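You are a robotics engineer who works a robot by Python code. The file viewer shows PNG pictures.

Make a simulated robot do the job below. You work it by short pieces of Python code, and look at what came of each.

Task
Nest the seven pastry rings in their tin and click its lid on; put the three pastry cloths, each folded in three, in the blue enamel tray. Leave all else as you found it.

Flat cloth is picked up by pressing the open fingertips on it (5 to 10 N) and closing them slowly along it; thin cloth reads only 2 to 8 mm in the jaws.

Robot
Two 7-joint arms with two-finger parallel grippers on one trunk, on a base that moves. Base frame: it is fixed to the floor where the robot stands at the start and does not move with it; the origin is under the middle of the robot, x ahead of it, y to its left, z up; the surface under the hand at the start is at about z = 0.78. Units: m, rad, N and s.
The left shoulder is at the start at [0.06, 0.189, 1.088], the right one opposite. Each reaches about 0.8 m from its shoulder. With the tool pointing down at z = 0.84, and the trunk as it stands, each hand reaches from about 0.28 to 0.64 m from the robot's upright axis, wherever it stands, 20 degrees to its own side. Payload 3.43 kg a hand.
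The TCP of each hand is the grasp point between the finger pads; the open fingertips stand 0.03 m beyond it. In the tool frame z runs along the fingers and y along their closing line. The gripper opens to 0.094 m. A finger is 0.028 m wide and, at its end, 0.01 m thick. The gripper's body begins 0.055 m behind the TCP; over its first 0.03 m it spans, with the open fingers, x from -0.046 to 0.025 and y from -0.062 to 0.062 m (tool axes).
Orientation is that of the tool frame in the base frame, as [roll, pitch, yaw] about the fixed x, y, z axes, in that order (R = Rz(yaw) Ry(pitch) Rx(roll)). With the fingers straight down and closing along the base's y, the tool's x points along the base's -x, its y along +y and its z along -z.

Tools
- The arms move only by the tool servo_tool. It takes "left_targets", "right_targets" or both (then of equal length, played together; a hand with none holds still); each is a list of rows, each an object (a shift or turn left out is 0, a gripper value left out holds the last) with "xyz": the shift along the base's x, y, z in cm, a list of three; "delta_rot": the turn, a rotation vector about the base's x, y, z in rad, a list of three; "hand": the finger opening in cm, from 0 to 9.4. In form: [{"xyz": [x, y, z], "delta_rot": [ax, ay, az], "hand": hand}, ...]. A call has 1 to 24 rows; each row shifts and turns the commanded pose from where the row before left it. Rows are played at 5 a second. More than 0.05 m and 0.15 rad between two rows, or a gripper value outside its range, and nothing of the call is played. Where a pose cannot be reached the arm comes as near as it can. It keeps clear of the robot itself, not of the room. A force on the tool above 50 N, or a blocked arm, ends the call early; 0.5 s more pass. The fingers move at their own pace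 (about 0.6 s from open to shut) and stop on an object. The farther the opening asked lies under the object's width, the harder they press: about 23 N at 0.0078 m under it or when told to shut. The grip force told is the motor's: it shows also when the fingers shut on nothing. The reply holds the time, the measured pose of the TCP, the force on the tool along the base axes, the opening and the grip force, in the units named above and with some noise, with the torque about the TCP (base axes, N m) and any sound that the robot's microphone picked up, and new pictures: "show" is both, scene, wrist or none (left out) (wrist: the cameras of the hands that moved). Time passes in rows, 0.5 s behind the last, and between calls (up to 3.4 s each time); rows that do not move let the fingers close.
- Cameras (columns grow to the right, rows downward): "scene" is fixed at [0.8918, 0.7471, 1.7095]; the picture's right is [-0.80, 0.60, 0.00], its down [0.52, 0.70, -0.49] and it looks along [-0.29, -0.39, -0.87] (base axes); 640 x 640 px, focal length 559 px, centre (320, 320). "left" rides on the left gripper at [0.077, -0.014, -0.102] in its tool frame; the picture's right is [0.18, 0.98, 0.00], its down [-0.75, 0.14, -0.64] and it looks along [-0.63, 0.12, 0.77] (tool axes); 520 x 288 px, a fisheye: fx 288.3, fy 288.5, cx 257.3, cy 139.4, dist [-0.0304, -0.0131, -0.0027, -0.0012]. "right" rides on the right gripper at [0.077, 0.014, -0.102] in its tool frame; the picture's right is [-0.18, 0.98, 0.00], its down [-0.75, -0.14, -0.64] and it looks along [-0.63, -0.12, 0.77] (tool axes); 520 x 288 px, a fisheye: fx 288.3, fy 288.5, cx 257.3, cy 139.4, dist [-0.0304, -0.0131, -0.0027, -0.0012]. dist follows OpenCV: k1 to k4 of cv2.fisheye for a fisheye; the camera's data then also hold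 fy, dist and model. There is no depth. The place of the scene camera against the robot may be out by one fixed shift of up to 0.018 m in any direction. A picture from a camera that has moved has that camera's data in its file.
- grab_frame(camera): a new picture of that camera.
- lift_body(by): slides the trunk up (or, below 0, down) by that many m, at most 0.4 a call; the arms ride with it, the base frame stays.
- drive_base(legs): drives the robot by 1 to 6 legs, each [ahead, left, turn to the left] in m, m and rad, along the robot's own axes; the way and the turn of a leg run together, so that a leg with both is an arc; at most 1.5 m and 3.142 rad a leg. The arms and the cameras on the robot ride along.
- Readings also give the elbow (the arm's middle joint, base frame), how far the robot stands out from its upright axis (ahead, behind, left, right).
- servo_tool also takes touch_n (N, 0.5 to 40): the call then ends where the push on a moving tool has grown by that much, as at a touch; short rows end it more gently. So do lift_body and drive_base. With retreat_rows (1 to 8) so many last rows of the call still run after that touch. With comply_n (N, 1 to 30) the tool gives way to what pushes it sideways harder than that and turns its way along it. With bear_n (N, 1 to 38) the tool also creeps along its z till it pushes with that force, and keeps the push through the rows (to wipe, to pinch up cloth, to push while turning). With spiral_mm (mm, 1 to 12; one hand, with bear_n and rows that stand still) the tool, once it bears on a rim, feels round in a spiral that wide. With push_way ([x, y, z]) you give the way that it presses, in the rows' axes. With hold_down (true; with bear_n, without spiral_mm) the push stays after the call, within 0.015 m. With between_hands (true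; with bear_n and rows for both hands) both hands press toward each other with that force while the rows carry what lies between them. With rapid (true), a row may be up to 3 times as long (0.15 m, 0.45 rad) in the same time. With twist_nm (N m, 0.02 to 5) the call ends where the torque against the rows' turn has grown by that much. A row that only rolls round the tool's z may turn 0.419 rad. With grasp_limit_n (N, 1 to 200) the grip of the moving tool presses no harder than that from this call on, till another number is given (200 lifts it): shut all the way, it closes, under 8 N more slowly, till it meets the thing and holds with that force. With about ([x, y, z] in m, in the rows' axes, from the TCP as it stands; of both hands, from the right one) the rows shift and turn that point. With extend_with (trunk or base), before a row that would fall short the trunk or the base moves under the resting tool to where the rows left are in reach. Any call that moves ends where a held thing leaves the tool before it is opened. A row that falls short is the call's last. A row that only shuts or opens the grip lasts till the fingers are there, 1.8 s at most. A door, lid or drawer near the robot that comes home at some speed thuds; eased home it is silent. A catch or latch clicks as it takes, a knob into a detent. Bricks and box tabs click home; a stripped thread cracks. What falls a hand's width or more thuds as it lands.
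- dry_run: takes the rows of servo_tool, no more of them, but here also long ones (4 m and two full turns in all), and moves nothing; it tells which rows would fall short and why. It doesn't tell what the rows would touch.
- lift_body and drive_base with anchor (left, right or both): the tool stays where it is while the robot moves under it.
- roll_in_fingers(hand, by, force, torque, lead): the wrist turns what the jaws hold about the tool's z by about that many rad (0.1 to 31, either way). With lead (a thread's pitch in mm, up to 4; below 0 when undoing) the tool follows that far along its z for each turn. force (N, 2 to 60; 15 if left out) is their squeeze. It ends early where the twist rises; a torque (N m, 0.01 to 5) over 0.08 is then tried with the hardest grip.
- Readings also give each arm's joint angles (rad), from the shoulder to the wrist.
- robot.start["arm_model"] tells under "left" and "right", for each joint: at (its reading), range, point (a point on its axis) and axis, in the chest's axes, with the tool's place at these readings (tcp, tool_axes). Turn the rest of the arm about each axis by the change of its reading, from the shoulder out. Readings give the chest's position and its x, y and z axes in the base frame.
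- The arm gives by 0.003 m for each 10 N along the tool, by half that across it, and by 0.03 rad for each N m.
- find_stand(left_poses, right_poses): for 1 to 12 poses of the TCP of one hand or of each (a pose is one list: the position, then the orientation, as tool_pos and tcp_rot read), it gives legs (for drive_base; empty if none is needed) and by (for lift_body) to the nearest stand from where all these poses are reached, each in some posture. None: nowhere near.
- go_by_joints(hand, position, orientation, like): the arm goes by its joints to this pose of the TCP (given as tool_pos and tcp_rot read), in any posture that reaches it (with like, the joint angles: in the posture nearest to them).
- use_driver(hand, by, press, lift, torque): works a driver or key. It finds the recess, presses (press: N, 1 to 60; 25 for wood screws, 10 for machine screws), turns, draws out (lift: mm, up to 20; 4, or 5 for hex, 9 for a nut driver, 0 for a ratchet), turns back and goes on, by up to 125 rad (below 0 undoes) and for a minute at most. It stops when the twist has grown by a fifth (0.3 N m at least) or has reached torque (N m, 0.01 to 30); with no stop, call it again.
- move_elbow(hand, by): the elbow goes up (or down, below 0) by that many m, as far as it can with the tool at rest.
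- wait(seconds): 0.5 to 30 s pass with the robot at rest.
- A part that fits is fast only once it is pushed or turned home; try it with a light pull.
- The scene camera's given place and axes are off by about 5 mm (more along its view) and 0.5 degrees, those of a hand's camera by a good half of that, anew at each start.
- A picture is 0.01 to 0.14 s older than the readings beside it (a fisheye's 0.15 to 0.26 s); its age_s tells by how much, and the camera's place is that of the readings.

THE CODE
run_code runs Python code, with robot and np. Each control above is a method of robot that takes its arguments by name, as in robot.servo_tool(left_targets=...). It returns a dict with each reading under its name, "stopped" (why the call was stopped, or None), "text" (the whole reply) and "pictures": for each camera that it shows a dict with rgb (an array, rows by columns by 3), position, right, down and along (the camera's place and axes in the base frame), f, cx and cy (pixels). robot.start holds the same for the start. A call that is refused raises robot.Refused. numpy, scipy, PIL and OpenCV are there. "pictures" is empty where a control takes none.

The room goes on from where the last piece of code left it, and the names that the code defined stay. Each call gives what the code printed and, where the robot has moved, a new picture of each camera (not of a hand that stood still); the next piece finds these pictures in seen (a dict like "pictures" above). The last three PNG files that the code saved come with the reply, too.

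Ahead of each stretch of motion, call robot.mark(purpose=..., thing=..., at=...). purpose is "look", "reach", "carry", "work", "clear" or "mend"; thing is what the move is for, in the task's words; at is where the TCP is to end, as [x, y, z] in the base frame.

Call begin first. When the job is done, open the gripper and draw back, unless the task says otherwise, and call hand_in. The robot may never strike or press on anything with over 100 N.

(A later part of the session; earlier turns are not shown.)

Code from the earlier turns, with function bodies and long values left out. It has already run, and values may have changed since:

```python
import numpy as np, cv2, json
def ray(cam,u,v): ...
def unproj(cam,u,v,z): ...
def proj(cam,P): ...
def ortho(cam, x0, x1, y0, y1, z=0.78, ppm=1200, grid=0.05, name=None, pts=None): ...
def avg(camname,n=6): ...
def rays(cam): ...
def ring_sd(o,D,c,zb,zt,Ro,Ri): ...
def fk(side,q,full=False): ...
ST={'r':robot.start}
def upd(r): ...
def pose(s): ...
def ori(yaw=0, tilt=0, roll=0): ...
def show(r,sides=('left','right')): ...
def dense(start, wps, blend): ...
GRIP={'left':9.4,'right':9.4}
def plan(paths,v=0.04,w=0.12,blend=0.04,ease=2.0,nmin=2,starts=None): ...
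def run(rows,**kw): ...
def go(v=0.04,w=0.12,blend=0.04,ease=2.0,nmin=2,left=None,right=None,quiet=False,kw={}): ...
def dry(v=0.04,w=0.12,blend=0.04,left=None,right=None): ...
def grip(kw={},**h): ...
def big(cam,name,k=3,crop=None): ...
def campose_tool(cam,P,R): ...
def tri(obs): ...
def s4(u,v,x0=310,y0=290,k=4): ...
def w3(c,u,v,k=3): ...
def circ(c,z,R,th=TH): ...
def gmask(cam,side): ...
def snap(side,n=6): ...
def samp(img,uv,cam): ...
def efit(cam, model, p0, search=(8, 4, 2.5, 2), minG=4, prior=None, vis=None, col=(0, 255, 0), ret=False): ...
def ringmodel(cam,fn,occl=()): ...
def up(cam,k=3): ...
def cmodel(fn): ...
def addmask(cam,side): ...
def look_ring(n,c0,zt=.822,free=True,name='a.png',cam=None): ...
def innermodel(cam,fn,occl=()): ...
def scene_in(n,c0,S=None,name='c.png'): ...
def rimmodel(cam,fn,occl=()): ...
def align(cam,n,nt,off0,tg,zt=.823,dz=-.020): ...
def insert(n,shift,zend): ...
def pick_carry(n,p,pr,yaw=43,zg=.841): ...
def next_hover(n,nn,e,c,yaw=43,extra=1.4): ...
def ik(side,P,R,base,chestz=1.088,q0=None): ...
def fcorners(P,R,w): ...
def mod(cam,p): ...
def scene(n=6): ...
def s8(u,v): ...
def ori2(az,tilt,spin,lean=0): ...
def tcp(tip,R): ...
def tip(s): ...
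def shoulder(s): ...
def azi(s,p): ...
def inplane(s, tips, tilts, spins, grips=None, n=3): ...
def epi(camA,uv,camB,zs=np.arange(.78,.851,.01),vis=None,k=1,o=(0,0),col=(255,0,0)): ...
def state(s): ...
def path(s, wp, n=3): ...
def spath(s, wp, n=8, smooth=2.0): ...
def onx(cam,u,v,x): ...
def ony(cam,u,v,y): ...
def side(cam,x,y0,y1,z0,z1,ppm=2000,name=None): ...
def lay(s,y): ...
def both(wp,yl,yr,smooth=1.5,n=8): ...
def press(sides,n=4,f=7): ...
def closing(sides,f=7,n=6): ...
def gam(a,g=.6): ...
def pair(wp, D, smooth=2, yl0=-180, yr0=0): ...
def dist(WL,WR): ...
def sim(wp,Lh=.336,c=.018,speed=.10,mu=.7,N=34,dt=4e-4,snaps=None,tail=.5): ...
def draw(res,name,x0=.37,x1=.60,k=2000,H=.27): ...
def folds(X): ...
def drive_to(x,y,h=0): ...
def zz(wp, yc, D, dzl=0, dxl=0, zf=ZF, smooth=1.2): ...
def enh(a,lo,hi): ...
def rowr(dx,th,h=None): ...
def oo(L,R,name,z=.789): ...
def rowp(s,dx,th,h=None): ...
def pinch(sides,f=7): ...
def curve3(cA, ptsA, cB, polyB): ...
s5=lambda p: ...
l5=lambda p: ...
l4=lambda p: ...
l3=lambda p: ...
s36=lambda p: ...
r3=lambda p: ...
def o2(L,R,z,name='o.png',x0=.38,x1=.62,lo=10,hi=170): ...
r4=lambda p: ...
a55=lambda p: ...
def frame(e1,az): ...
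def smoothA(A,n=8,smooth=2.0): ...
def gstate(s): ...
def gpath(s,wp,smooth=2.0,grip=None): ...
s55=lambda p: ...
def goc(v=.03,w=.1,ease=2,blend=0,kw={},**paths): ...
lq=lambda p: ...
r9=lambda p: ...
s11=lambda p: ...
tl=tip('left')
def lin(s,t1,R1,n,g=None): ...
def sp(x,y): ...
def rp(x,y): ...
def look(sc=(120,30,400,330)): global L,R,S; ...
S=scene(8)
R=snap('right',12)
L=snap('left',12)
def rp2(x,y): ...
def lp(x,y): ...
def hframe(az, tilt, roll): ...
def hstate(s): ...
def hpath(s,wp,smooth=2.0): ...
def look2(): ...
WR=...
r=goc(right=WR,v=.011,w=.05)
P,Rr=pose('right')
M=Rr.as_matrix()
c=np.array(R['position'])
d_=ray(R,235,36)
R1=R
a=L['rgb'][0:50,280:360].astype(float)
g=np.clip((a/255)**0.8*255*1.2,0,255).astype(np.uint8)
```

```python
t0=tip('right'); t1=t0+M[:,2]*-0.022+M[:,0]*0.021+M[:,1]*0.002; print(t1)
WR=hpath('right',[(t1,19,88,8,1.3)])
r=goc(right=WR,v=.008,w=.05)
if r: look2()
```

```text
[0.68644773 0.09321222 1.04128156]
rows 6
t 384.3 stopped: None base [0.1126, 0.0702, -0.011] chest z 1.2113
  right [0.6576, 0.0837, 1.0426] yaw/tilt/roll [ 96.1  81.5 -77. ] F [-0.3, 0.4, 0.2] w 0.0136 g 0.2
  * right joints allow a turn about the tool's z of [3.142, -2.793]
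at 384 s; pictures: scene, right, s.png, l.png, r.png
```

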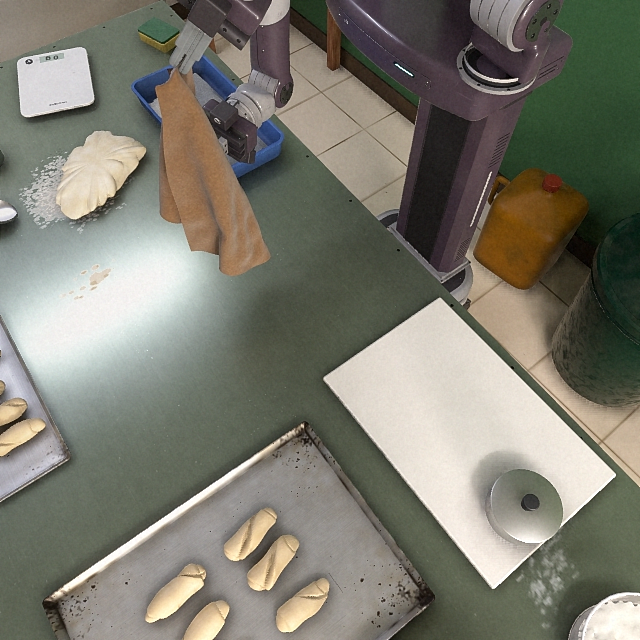

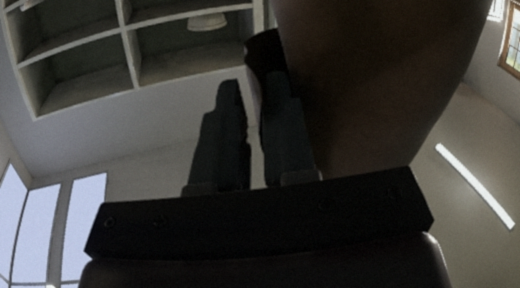

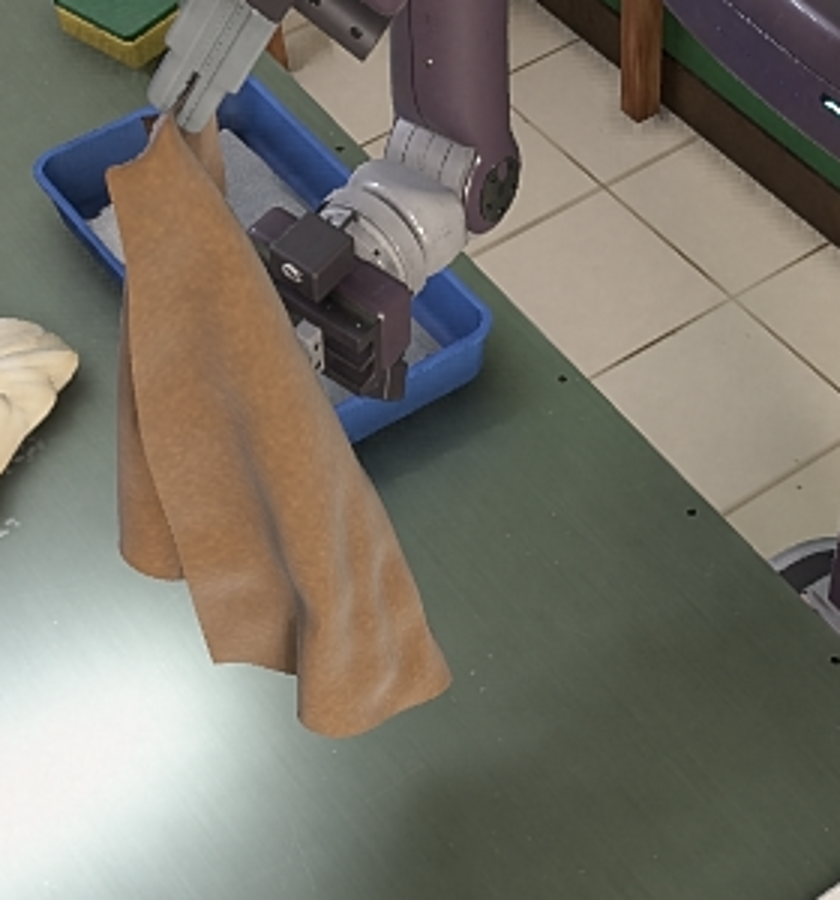

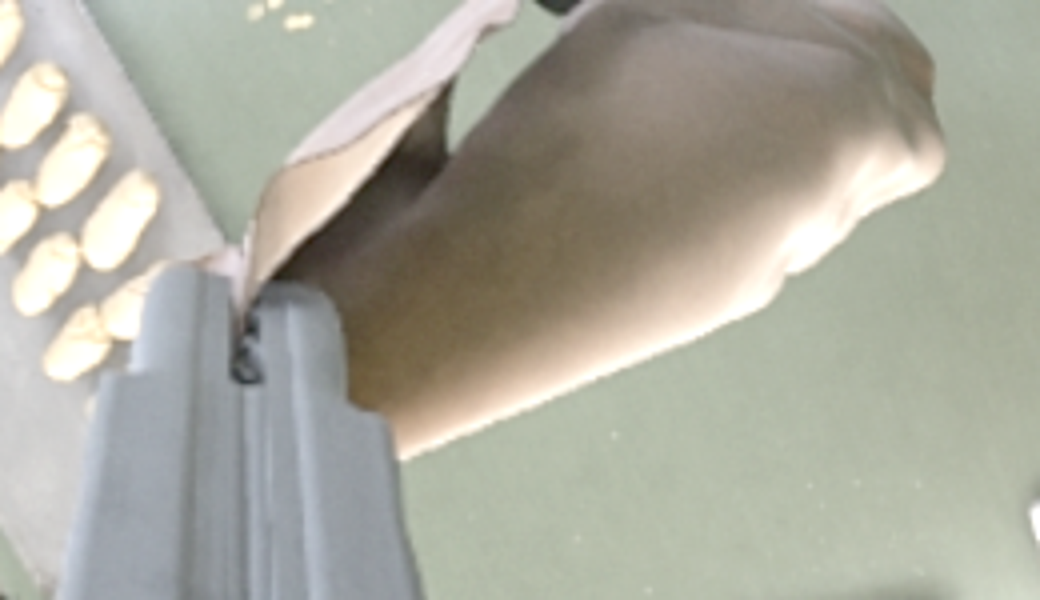

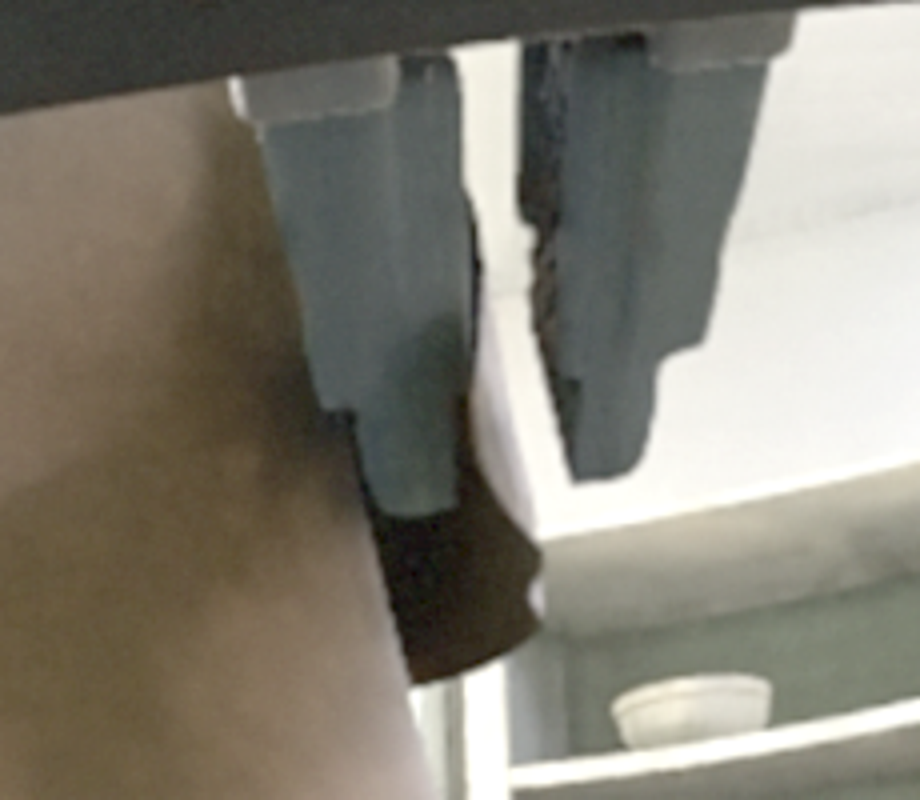

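```python
P,Rr=pose('right'); M=Rr.as_matrix(); c=np.array(R['position'])
for a_,b_ in [((264.5,69.5),(262,102)),((264.5,69.5),(262,98)),((235,36),(244,61)),((241,25),(244,44))]:
    X,res=tri([(R1,*a_),(R,*b_)]); print(X.round(3),res,(M.T@(X-P)).round(3),np.linalg.norm(X-tl).round(3))
d_=ray(R,262,101)
for s in np.arange(.09,.14,.01):
    X=c+d_*s; print(X.round(3),'tool',(M.T@(X-P)).round(3),'dist',np.linalg.norm(X-tl).round(3))
R=snap('right',16)
a=R['rgb'][30:170,225:295].astype(float); g=np.clip((a/255)**0.5*255*1.7,0,255).astype(np.uint8); big(g[::-1,::-1].copy(),'r.png',8)
```

```text
[0.619 0.075 1.006] [0.8, 0.8] [ 0.037  0.01  -0.038] 0.262
[0.628 0.078 1.01 ] [0.9, 0.9] [ 0.032  0.009 -0.028] 0.256
[0.68  0.086 1.019] [0.1, 0.1] [ 0.023 -0.002  0.023] 0.243
[0.741 0.104 1.032] [0.7, 0.7] [ 0.009 -0.007  0.086] 0.239
[0.631 0.078 1.013] tool [ 0.03   0.008 -0.026] dist 0.253
[0.639 0.081 1.018] tool [ 0.025  0.007 -0.018] dist 0.247
[0.647 0.083 1.023] tool [ 0.02   0.006 -0.009] dist 0.24
[0.655 0.086 1.028] tool [ 0.014  0.005 -0.001] dist 0.234
[0.664 0.089 1.033] tool [0.009 0.004 0.008] dist 0.229
[0.672 0.092 1.038] tool [0.004 0.003 0.016] dist 0.223
at 384 s; pictures: r.png
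```

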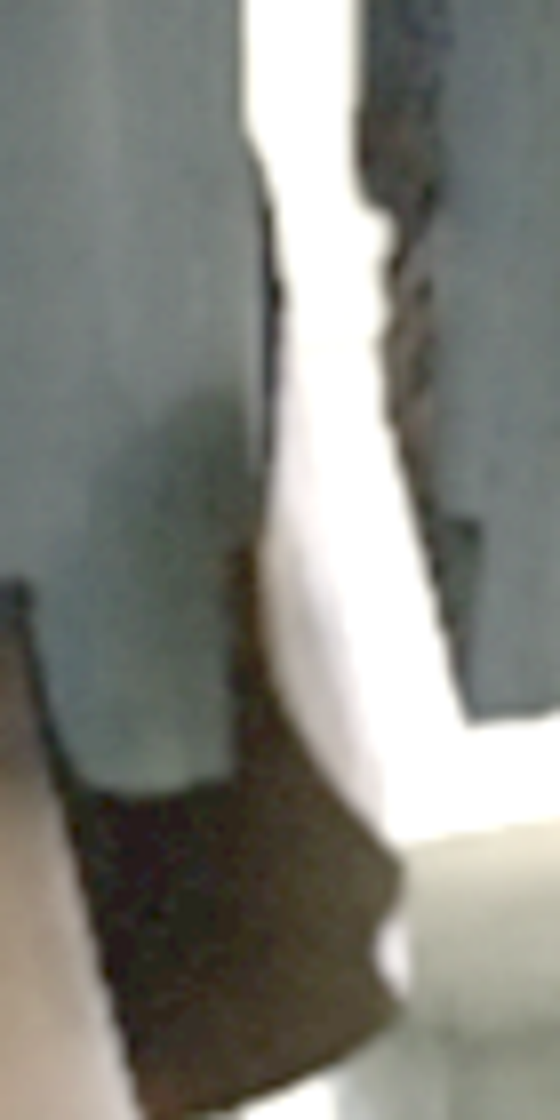

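```python
R1=R
t0=tip('right'); t1=t0+M[:,2]*-0.017+M[:,0]*0.005+M[:,1]*0.001; print(t1)
WR=hpath('right',[(t1,19,88,8,1.3)])
r=goc(right=WR,v=.008,w=.05)
if r:
    look2(); R=snap('right',16)
    a=R['rgb'][30:170,225:295].astype(float); g=np.clip((a/255)**0.5*255*1.7,0,255).astype(np.uint8); big(g[::-1,::-1].copy(),'r.png',8)
```

```text
[0.66963739 0.08812656 1.0370767 ]
rows 5
t 385.6 stopped: None base [0.1126, 0.0702, -0.011] chest z 1.2113
  right [0.6413, 0.0781, 1.038] yaw/tilt/roll [ 93.3  81.8 -74.2] F [-0.6, 0.3, 0.5] w 0.0136 g 0.1
  * right joints allow a turn about the tool's z of [3.142, -2.793]
at 386 s; pictures: scene, right, s.png, l.png, r.png
```

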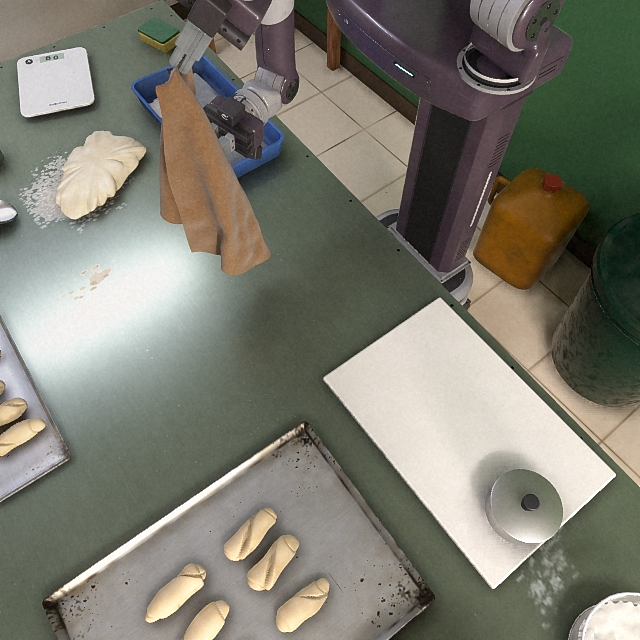

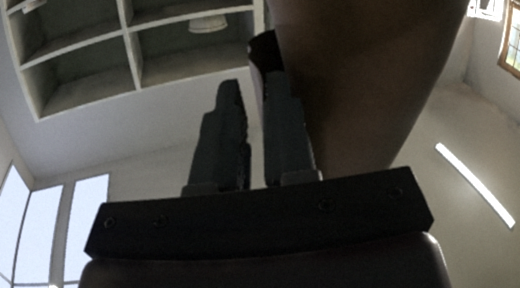

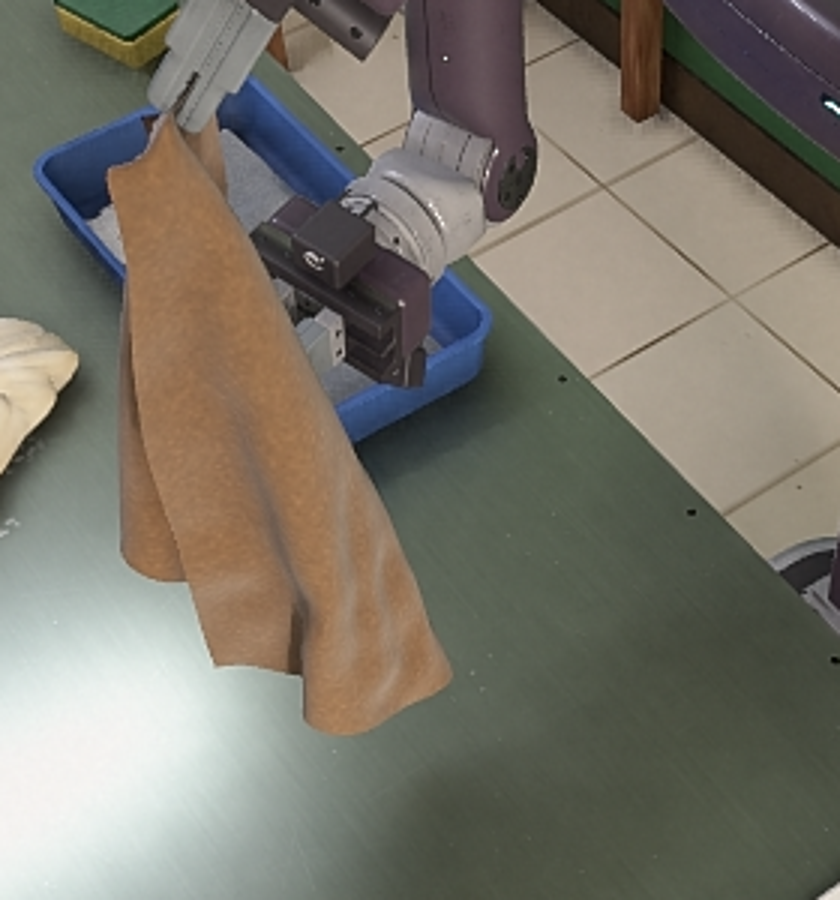

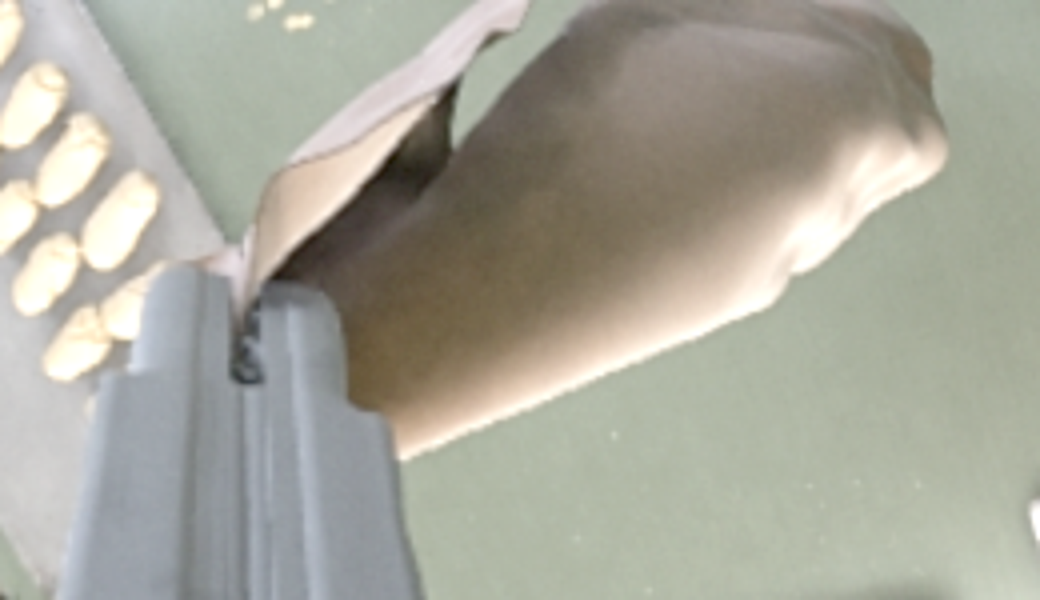

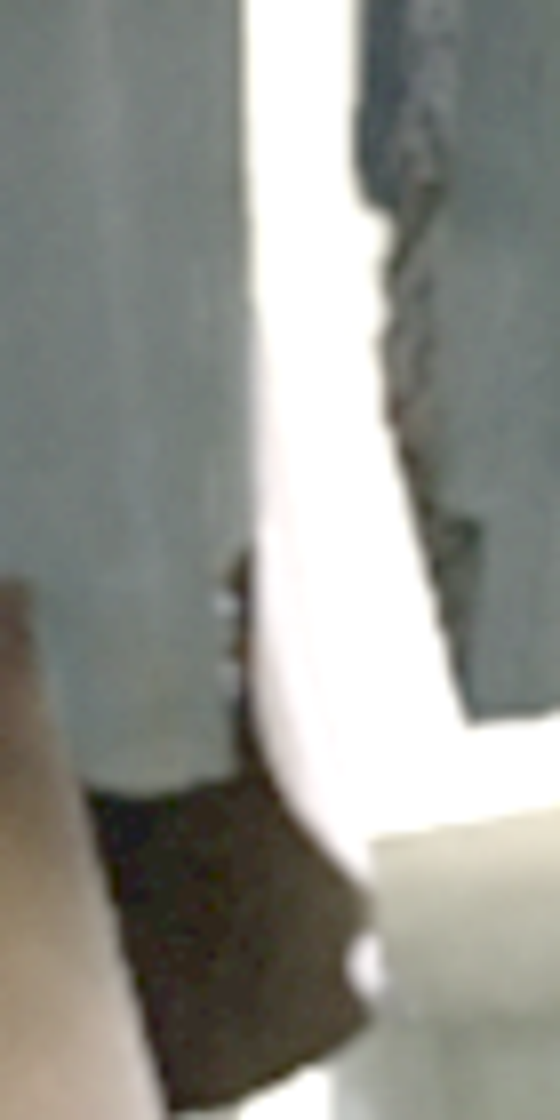

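```python
t0=tip('right'); t1=t0+M[:,2]*0.004+M[:,1]*0.003
dl=((t1-t0)*100).tolist()
robot.mark(purpose='work',thing='brown pastry cloth: grip its second corner',at=[float(x) for x in pose('right')[0]+t1-t0])
r=run({'right':[{'xyz':dl},{'hand':0},{'hand':0}]}); GRIP['right']=0
show(r,('left','right'))
look2(); R=snap('right',16)
a=R['rgb'][30:170,225:295].astype(float); g=np.clip((a/255)**0.5*255*1.7,0,255).astype(np.uint8); big(g[::-1,::-1].copy(),'r.png',8)
```

```text
t 386.6 stopped: None base [0.1126, 0.0701, -0.011] chest z 1.2113
  left [0.6513, 0.1523, 1.2793] yaw/tilt/roll [ 41.2   3.8 -35.6] F [0.2, -0.2, 0.1] w 0.0022 g 22.6
  right [0.6444, 0.0827, 1.0376] yaw/tilt/roll [ 92.9  81.8 -73.8] F [-0.5, 0.0, 0.6] w 0.0019 g 23.0
  * left_mean force [0.27, -0.24, 0.12]
  * right_mean force [-0.45, 0.21, 0.49]
  * right joints allow a turn about the tool's z of [3.142, -2.793]
at 387 s; pictures: scene, right, s.png, l.png, r.png
```

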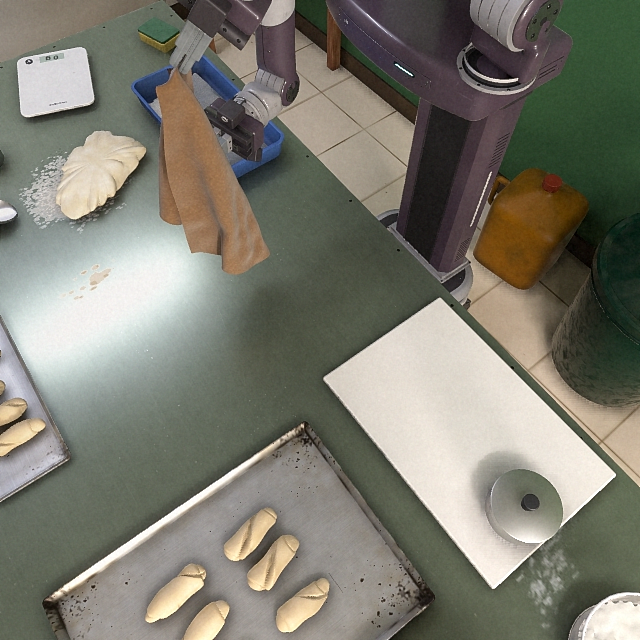

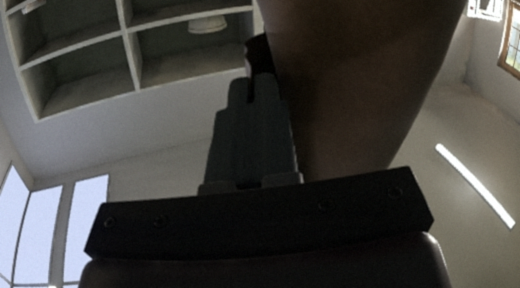

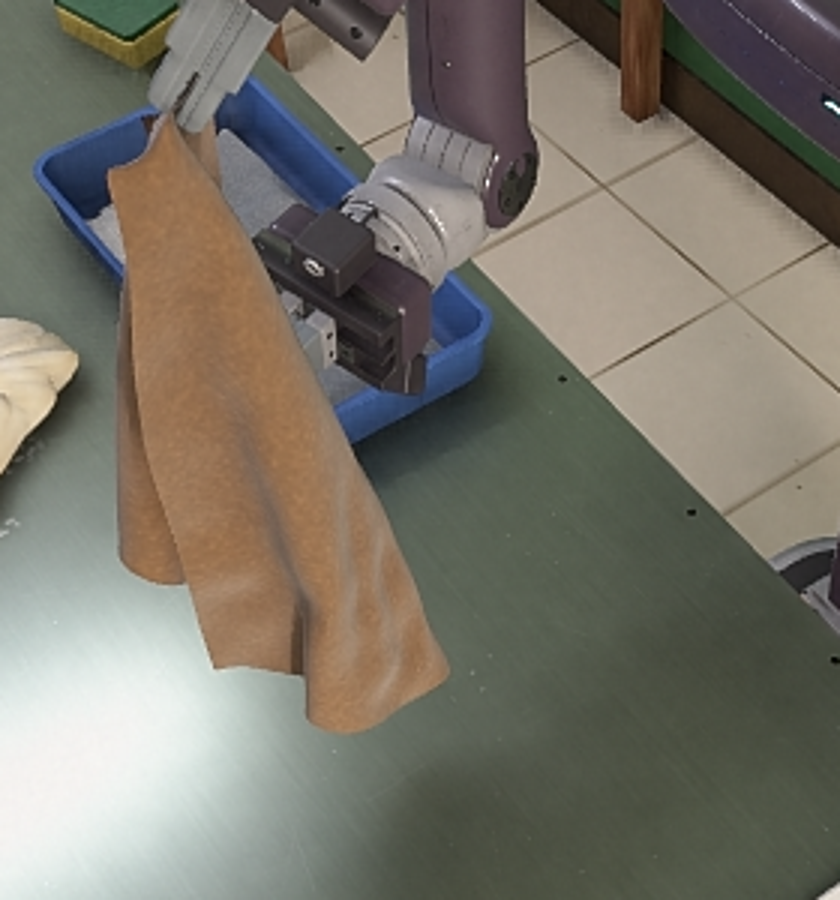

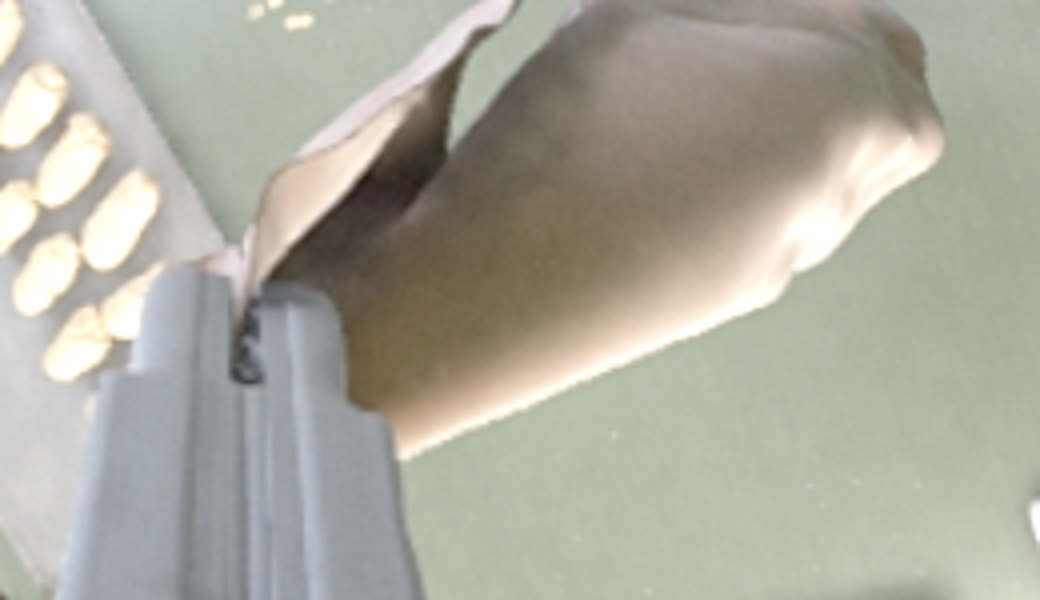

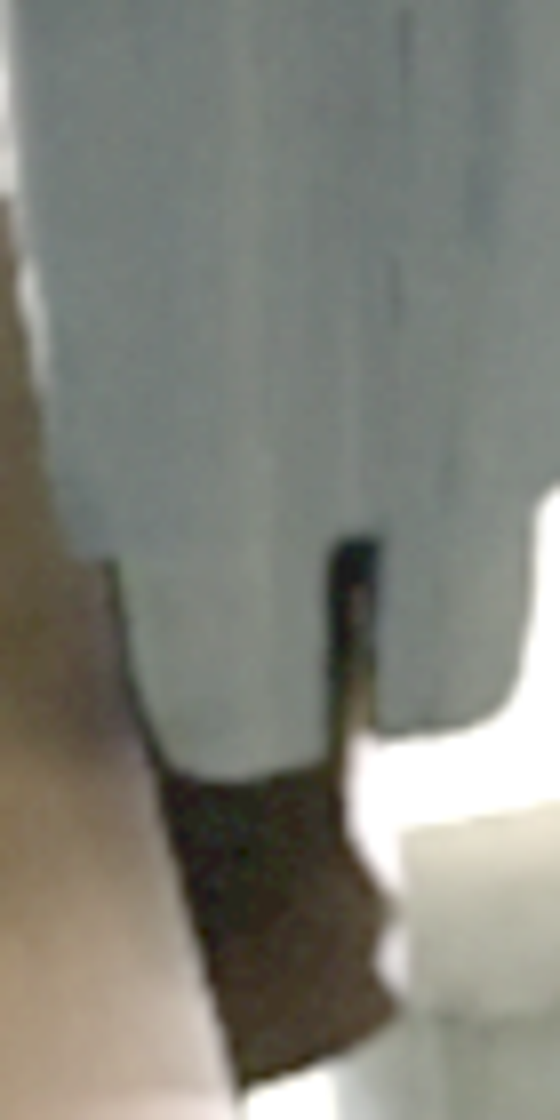

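```python
print(ST['r']['left_joint angles'],ST['r']['left_elbow'],ST['r']['right_joint angles'],ST['r']['right_elbow'])
print(gstate('left'),gstate('right'))
wr=[([0.655,0.035,1.075],78,0,42),([0.635,-0.03,1.16],60,0,80),([0.625,-0.03,1.26],48,0,125),([0.63,0.0,1.31],46,0,160)]
wl=[([0.655,0.165,1.245],36,-12,58),([0.625,0.18,1.20],42,0,88),([0.595,0.125,1.135],58,0,118),([0.59,0.055,1.11],68,-8,138)]
WR=gpath('right',wr); WL=gpath('left',wl)
D_=[np.linalg.norm((a[0]+a[1].apply([0,0,.03]))-(b[0]+b[1].apply([0,0,.03]))) for a,b in zip(WL,WR)]; print(np.round(D_,3))
rows,g=plan({'left':WL,'right':WR},.03,.13,0); N=len(rows['left']); print(N)
if N>24: rows,g=plan({'left':WL,'right':WR},.03*N/20,.13*N/20,0)
print(robot.dry_run(left_targets=rows['left'],right_targets=rows['right'])['text'])
```

```text
[-0.052, 0.339, -0.131, 1.721, 0.557, 0.787, 0.447] [0.2971, 0.2509, 1.5089] [-0.466, 0.628, 0.887, 1.562, 0.126, -1.468, -0.147] [0.4022, -0.0069, 1.314]
[  0.66401166   0.14020872   1.25496454  35.78841584 -29.96123982
  39.95728417] [ 0.67274655  0.09244833  1.03639871 87.70508427 -4.18131704 26.89297457]
[0.22  0.218 0.215 0.214 0.212 0.211 0.21  0.208 0.205 0.202 0.2   0.2
 0.2   0.201 0.201 0.2   0.198 0.194 0.191 0.188 0.187 0.188 0.19  0.192
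 0.194 0.195 0.195 0.196 0.198 0.202 0.206 0.211]
22
every row is in reach
at 387 s; pictures: scene
```

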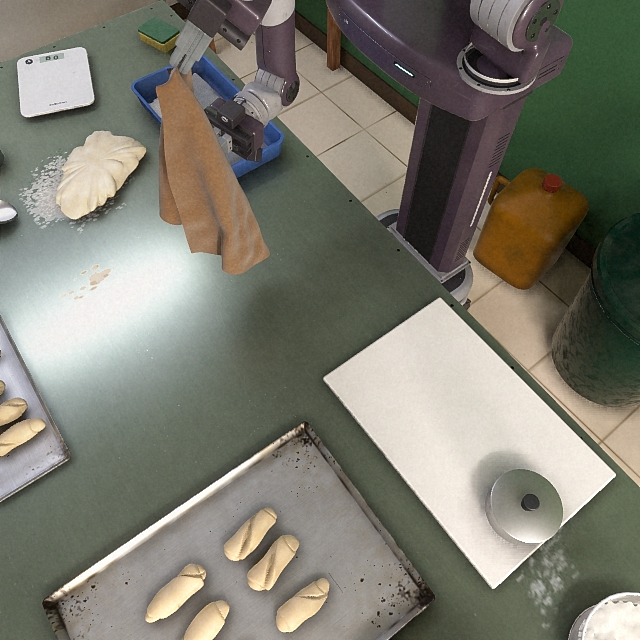

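```python
robot.mark(purpose='carry',thing='brown pastry cloth: hang it from the right hand',at=[float(x) for x in WR[-1][0]])
r=goc(left=WL,right=WR,v=.026,w=.12,ease=3)
def look3(sc=(100,0,400,330)):
    global S,R,L
    S=scene(2); S=scene(8); R=snap('right',6); L=snap('left',8)
    big(S,'s.png',3,sc)
    for c_,n_ in ((R,'r.png'),(L,'l.png')):
        a=c_['rgb'].astype(float); g=np.clip((a/255)**0.65*255*1.2,0,255).astype(np.uint8); big(g,n_,2)
if r:
    look3(); print(r['left_joint angles'],r['right_joint angles'])
```

```text
rows 25
t 391.9 stopped: None base [0.1126, 0.0702, -0.011] chest z 1.2131
  left [0.5777, 0.1406, 1.1658] yaw/tilt/roll [ 98.2 -30.8 -47.8] F [0.4, 0.1, 0.2] w 0.0022 g 23.0
  right [0.6051, -0.0336, 1.255] yaw/tilt/roll [109.4  -9.9 -50.2] F [-0.5, 0.4, 0.5] w 0.0019 g 22.7
  * right hand out of reach, approached as far as the arm can row 4 (row 4: the arm can't take that pose from this posture; short by 0.005 m and 0.035 rad)
  * left joints allow a turn about the tool's z of [5.236, -0.698]
  * right joints allow a turn about the tool's z of [4.887, -4.014]
[-0.276, -0.241, 0.745, 2.047, -0.014, -0.367, 2.258] [-0.206, 0.016, 0.051, 2.187, -0.408, 0.0, -1.388]
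at 396 s; pictures: scene, right, left, s.png, r.png, l.png
```

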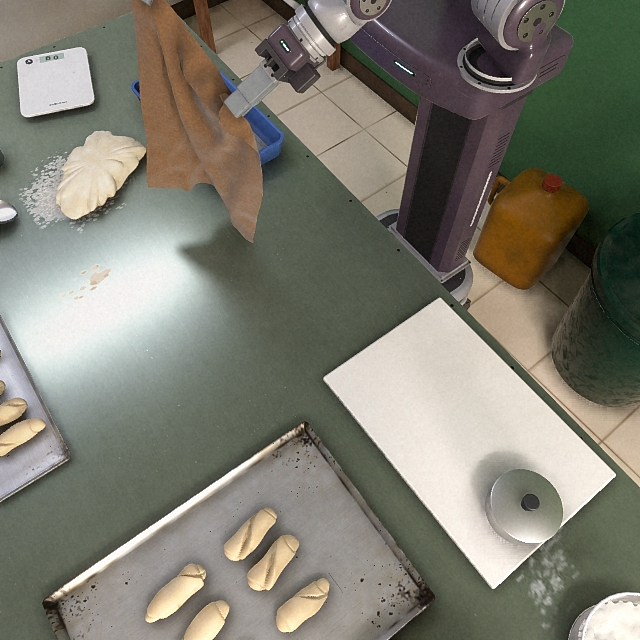

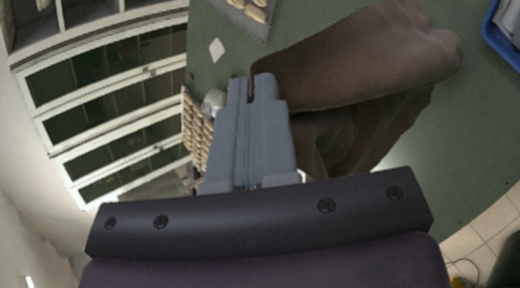

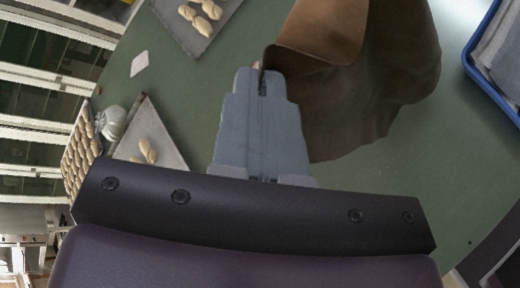

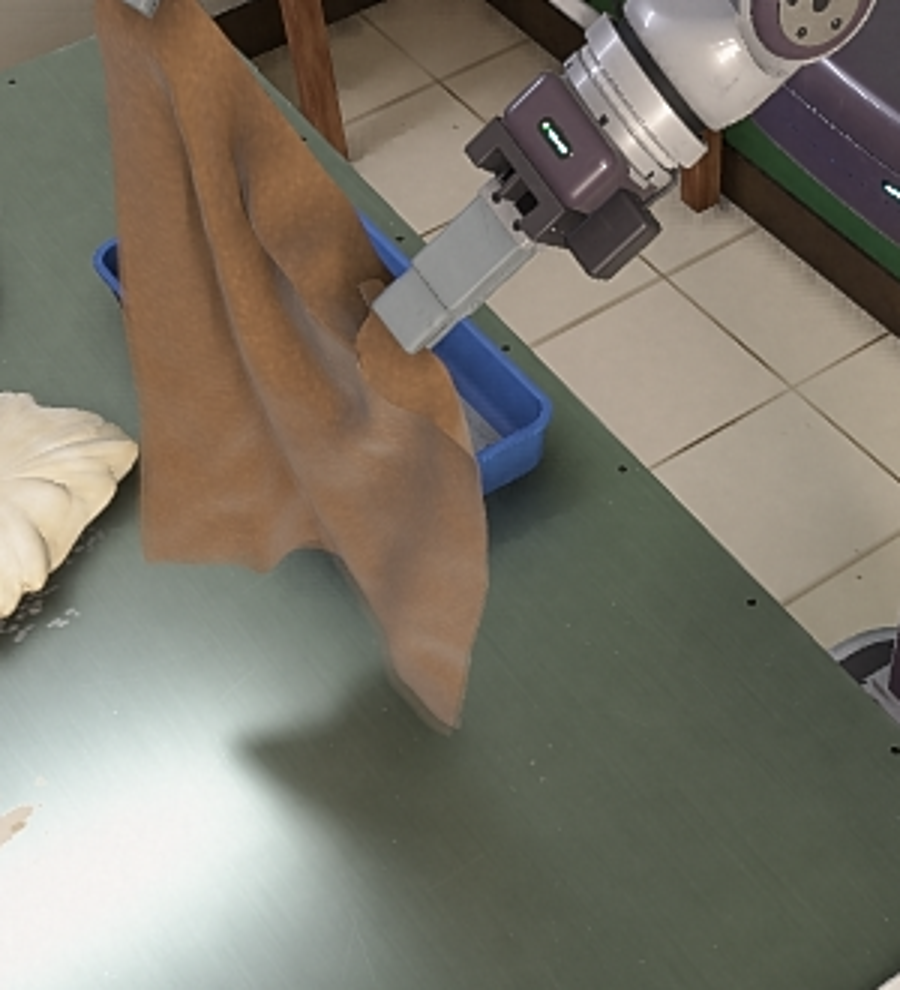

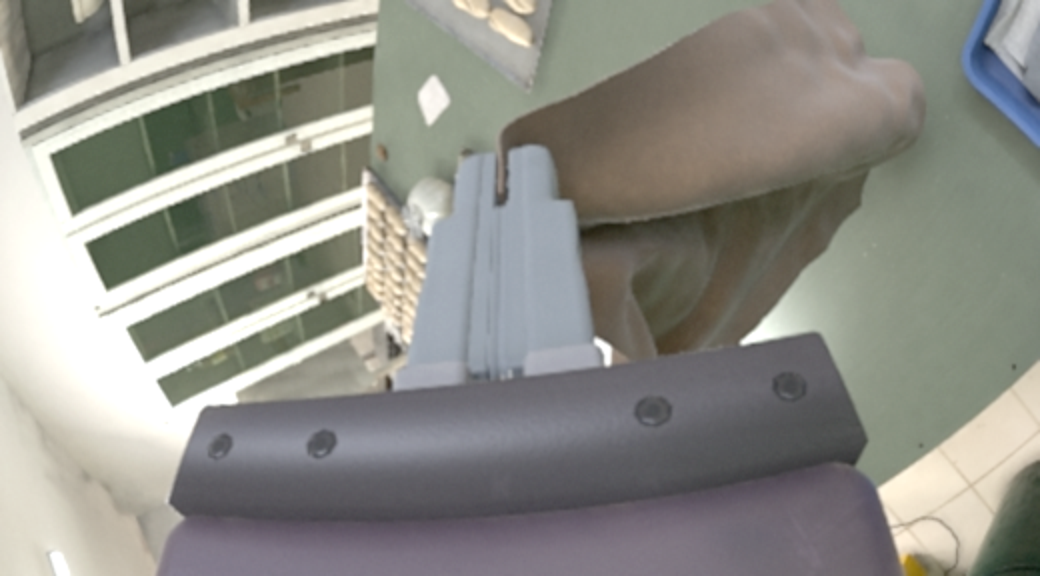

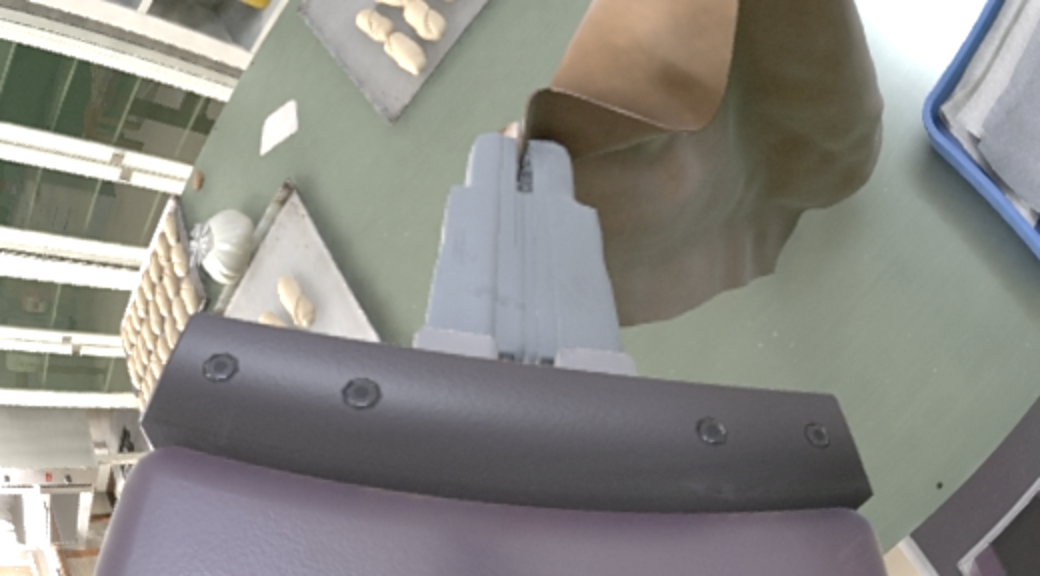

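```python
r=ST['r']; print(r['stopped'],r['clock'],r['left_joint angles'],r['right_joint angles'],r['left_elbow'],r['right_elbow'],r['left_width'],r['right_width'])
print(gstate('left'),gstate('right'),np.linalg.norm(tip('left')-tip('right')))
am=robot.start['arm_model']
print([ (j['range']) for j in am['right']['joints']] if 'joints' in am['right'] else am['right'])
def trial(wl,wr,v=.026,w=.12):
    WR=gpath('right',wr); WL=gpath('left',wl)
    D_=[np.linalg.norm((a[0]+a[1].apply([0,0,.03]))-(b[0]+b[1].apply([0,0,.03]))) for a,b in zip(WL,WR)]
    rows,g=plan({'left':WL,'right':WR},v,w,0,2); N=len(rows['left'])
    print(N,np.round([min(D_),max(D_)],3),robot.dry_run(left_targets=rows['left'][:24],right_targets=rows['right'][:24])['text'])
    return WL,WR
for hd,ti in [(0,46),(10,46),(-10,46),(0,40)]:
    WL,WR=trial([([0.592,0.095,1.125],61,-3,124),([0.59,0.055,1.11],68,-8,138)],[([0.628,-0.02,1.28],(ti+50)/2,hd/2,135),([0.63,0.0,1.31],ti,hd,160)])
```

```text
None 391.9 [-0.276, -0.241, 0.745, 2.047, -0.014, -0.367, 2.258] [-0.206, 0.016, 0.051, 2.187, -0.408, 0.0, -1.388] [0.244, 0.2389, 1.4901] [0.2211, -0.11, 1.5279] 0.0022 0.0019
[  0.60115262   0.13354938   1.1484719   54.71784475  -0.48530183
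 112.07226952] [ 6.27944296e-01 -2.90530693e-02  1.23609329e+00  5.09333804e+01
 -1.90495254e-01  1.14066503e+02] 0.18664098594662012
{'at': [-0.64856, 0.2515, 0.29496, 1.85703, 0.01274, 0.7374, 0.64071], 'range': [[-2.25147, 2.25147], [-0.31416, 2.70526], [-0.45379, 1.65806], [0.03491, 2.56563], [-2.86234, 2.86234], [-2.00713, 0.95993], [-3.00197, 3.00197]], 'point': [[0.0594, -0.1904, -0.0999], [0.0593, -0.1905, 0.0001], [0.0907, -0.1669, 0.154], [0.18, -0.0994, 0.2718], [0.2469, -0.0486, 0.2312], [0.3456, 0.0264, 0.0953], [0.3453, 0.027, 0.0253]], 'axis': [[0.0006, 0.0016, -1.0], [-0.6041, 0.7969, 0.0009], [-0.6041, 0.7969, 0.0009], [-0.6041, 0.7969, 0.0009], [0.5368, 0.4076, -0.7387], [-0.5965, 0.8025, 0.0094], [-0.0039, 0.0088, -1.0]], 'slides': [False, False, False, False, False, False, False], 'tcp': [0.3448, 0.0282, -0.1097], 'tool_axes': [[-1.0, 0.0016, 0.0039], [0.0016, 1.0, 0.0088], [-0.0039, 0.0088, -1.0]]}
9 [0.186 0.211] right hand would fall short: row 2, 4, 6, 9 (row 2: the arm can't take that pose from this posture; short by 0.012 m and 0.087 rad; another posture of the arm reaches the last pose; with extend_with the robot looks for a place from which the rows are in reach)
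9 [0.186 0.211] every row is in reach
10 [0.186 0.211] every row is in reach
9 [0.186 0.211] every row is in reach
at 396 s; pictures: scene
```

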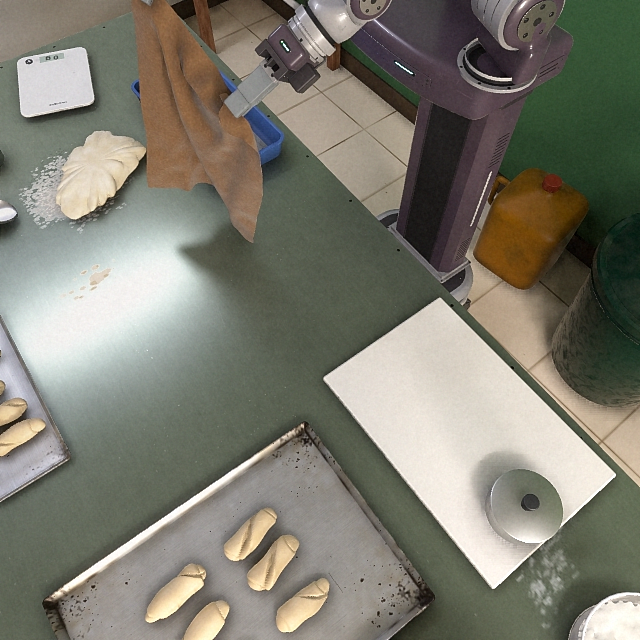

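```python
WL,WR=trial([([0.594,0.10,1.128],61,-3,124),([0.592,0.06,1.112],68,-8,136)],[([0.628,-0.02,1.28],44,0,135),([0.63,0.0,1.31],41,0,158)])
robot.mark(purpose='carry',thing='brown pastry cloth: hang it from the right hand',at=[float(x) for x in WR[-1][0]])
r=goc(left=WL,right=WR,v=.024,w=.11,ease=2)
if r:
    look3(); print(r['left_joint angles'],r['right_joint angles'],gstate('left'),gstate('right'))
```

```text
9 [0.186 0.21 ] every row is in reach
rows 10
t 398.2 stopped: None base [0.1126, 0.0701, -0.011] chest z 1.2136
  left [0.5688, 0.075, 1.1232] yaw/tilt/roll [120.1 -65.7 -24.9] F [0.3, -0.2, 0.4] w 0.0022 g 23.0
  right [0.6113, -0.0059, 1.3313] yaw/tilt/roll [150.  -31.5 -27.7] F [-0.3, 0.5, -0.2] w 0.0019 g 23.0
  * left joints allow a turn about the tool's z of [6.109, 0.0]
  * right joints allow a turn about the tool's z of [5.411, -0.524]
[-0.325, 0.169, 0.599, 2.197, -0.26, -1.019, 3.002] [-0.262, 0.07, -0.066, 1.857, 0.014, 0.565, -2.513] [ 5.92174229e-01  5.98860596e-02  1.11201008e+00  6.80994193e+01
 -7.44669212e+00  1.36358040e+02] [ 6.30299121e-01 -7.68794946e-04  1.30865703e+00  4.09950989e+01
  3.15650678e-01  1.57937907e+02]
at 403 s; pictures: scene, right, left, s.png, r.png, l.png
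```

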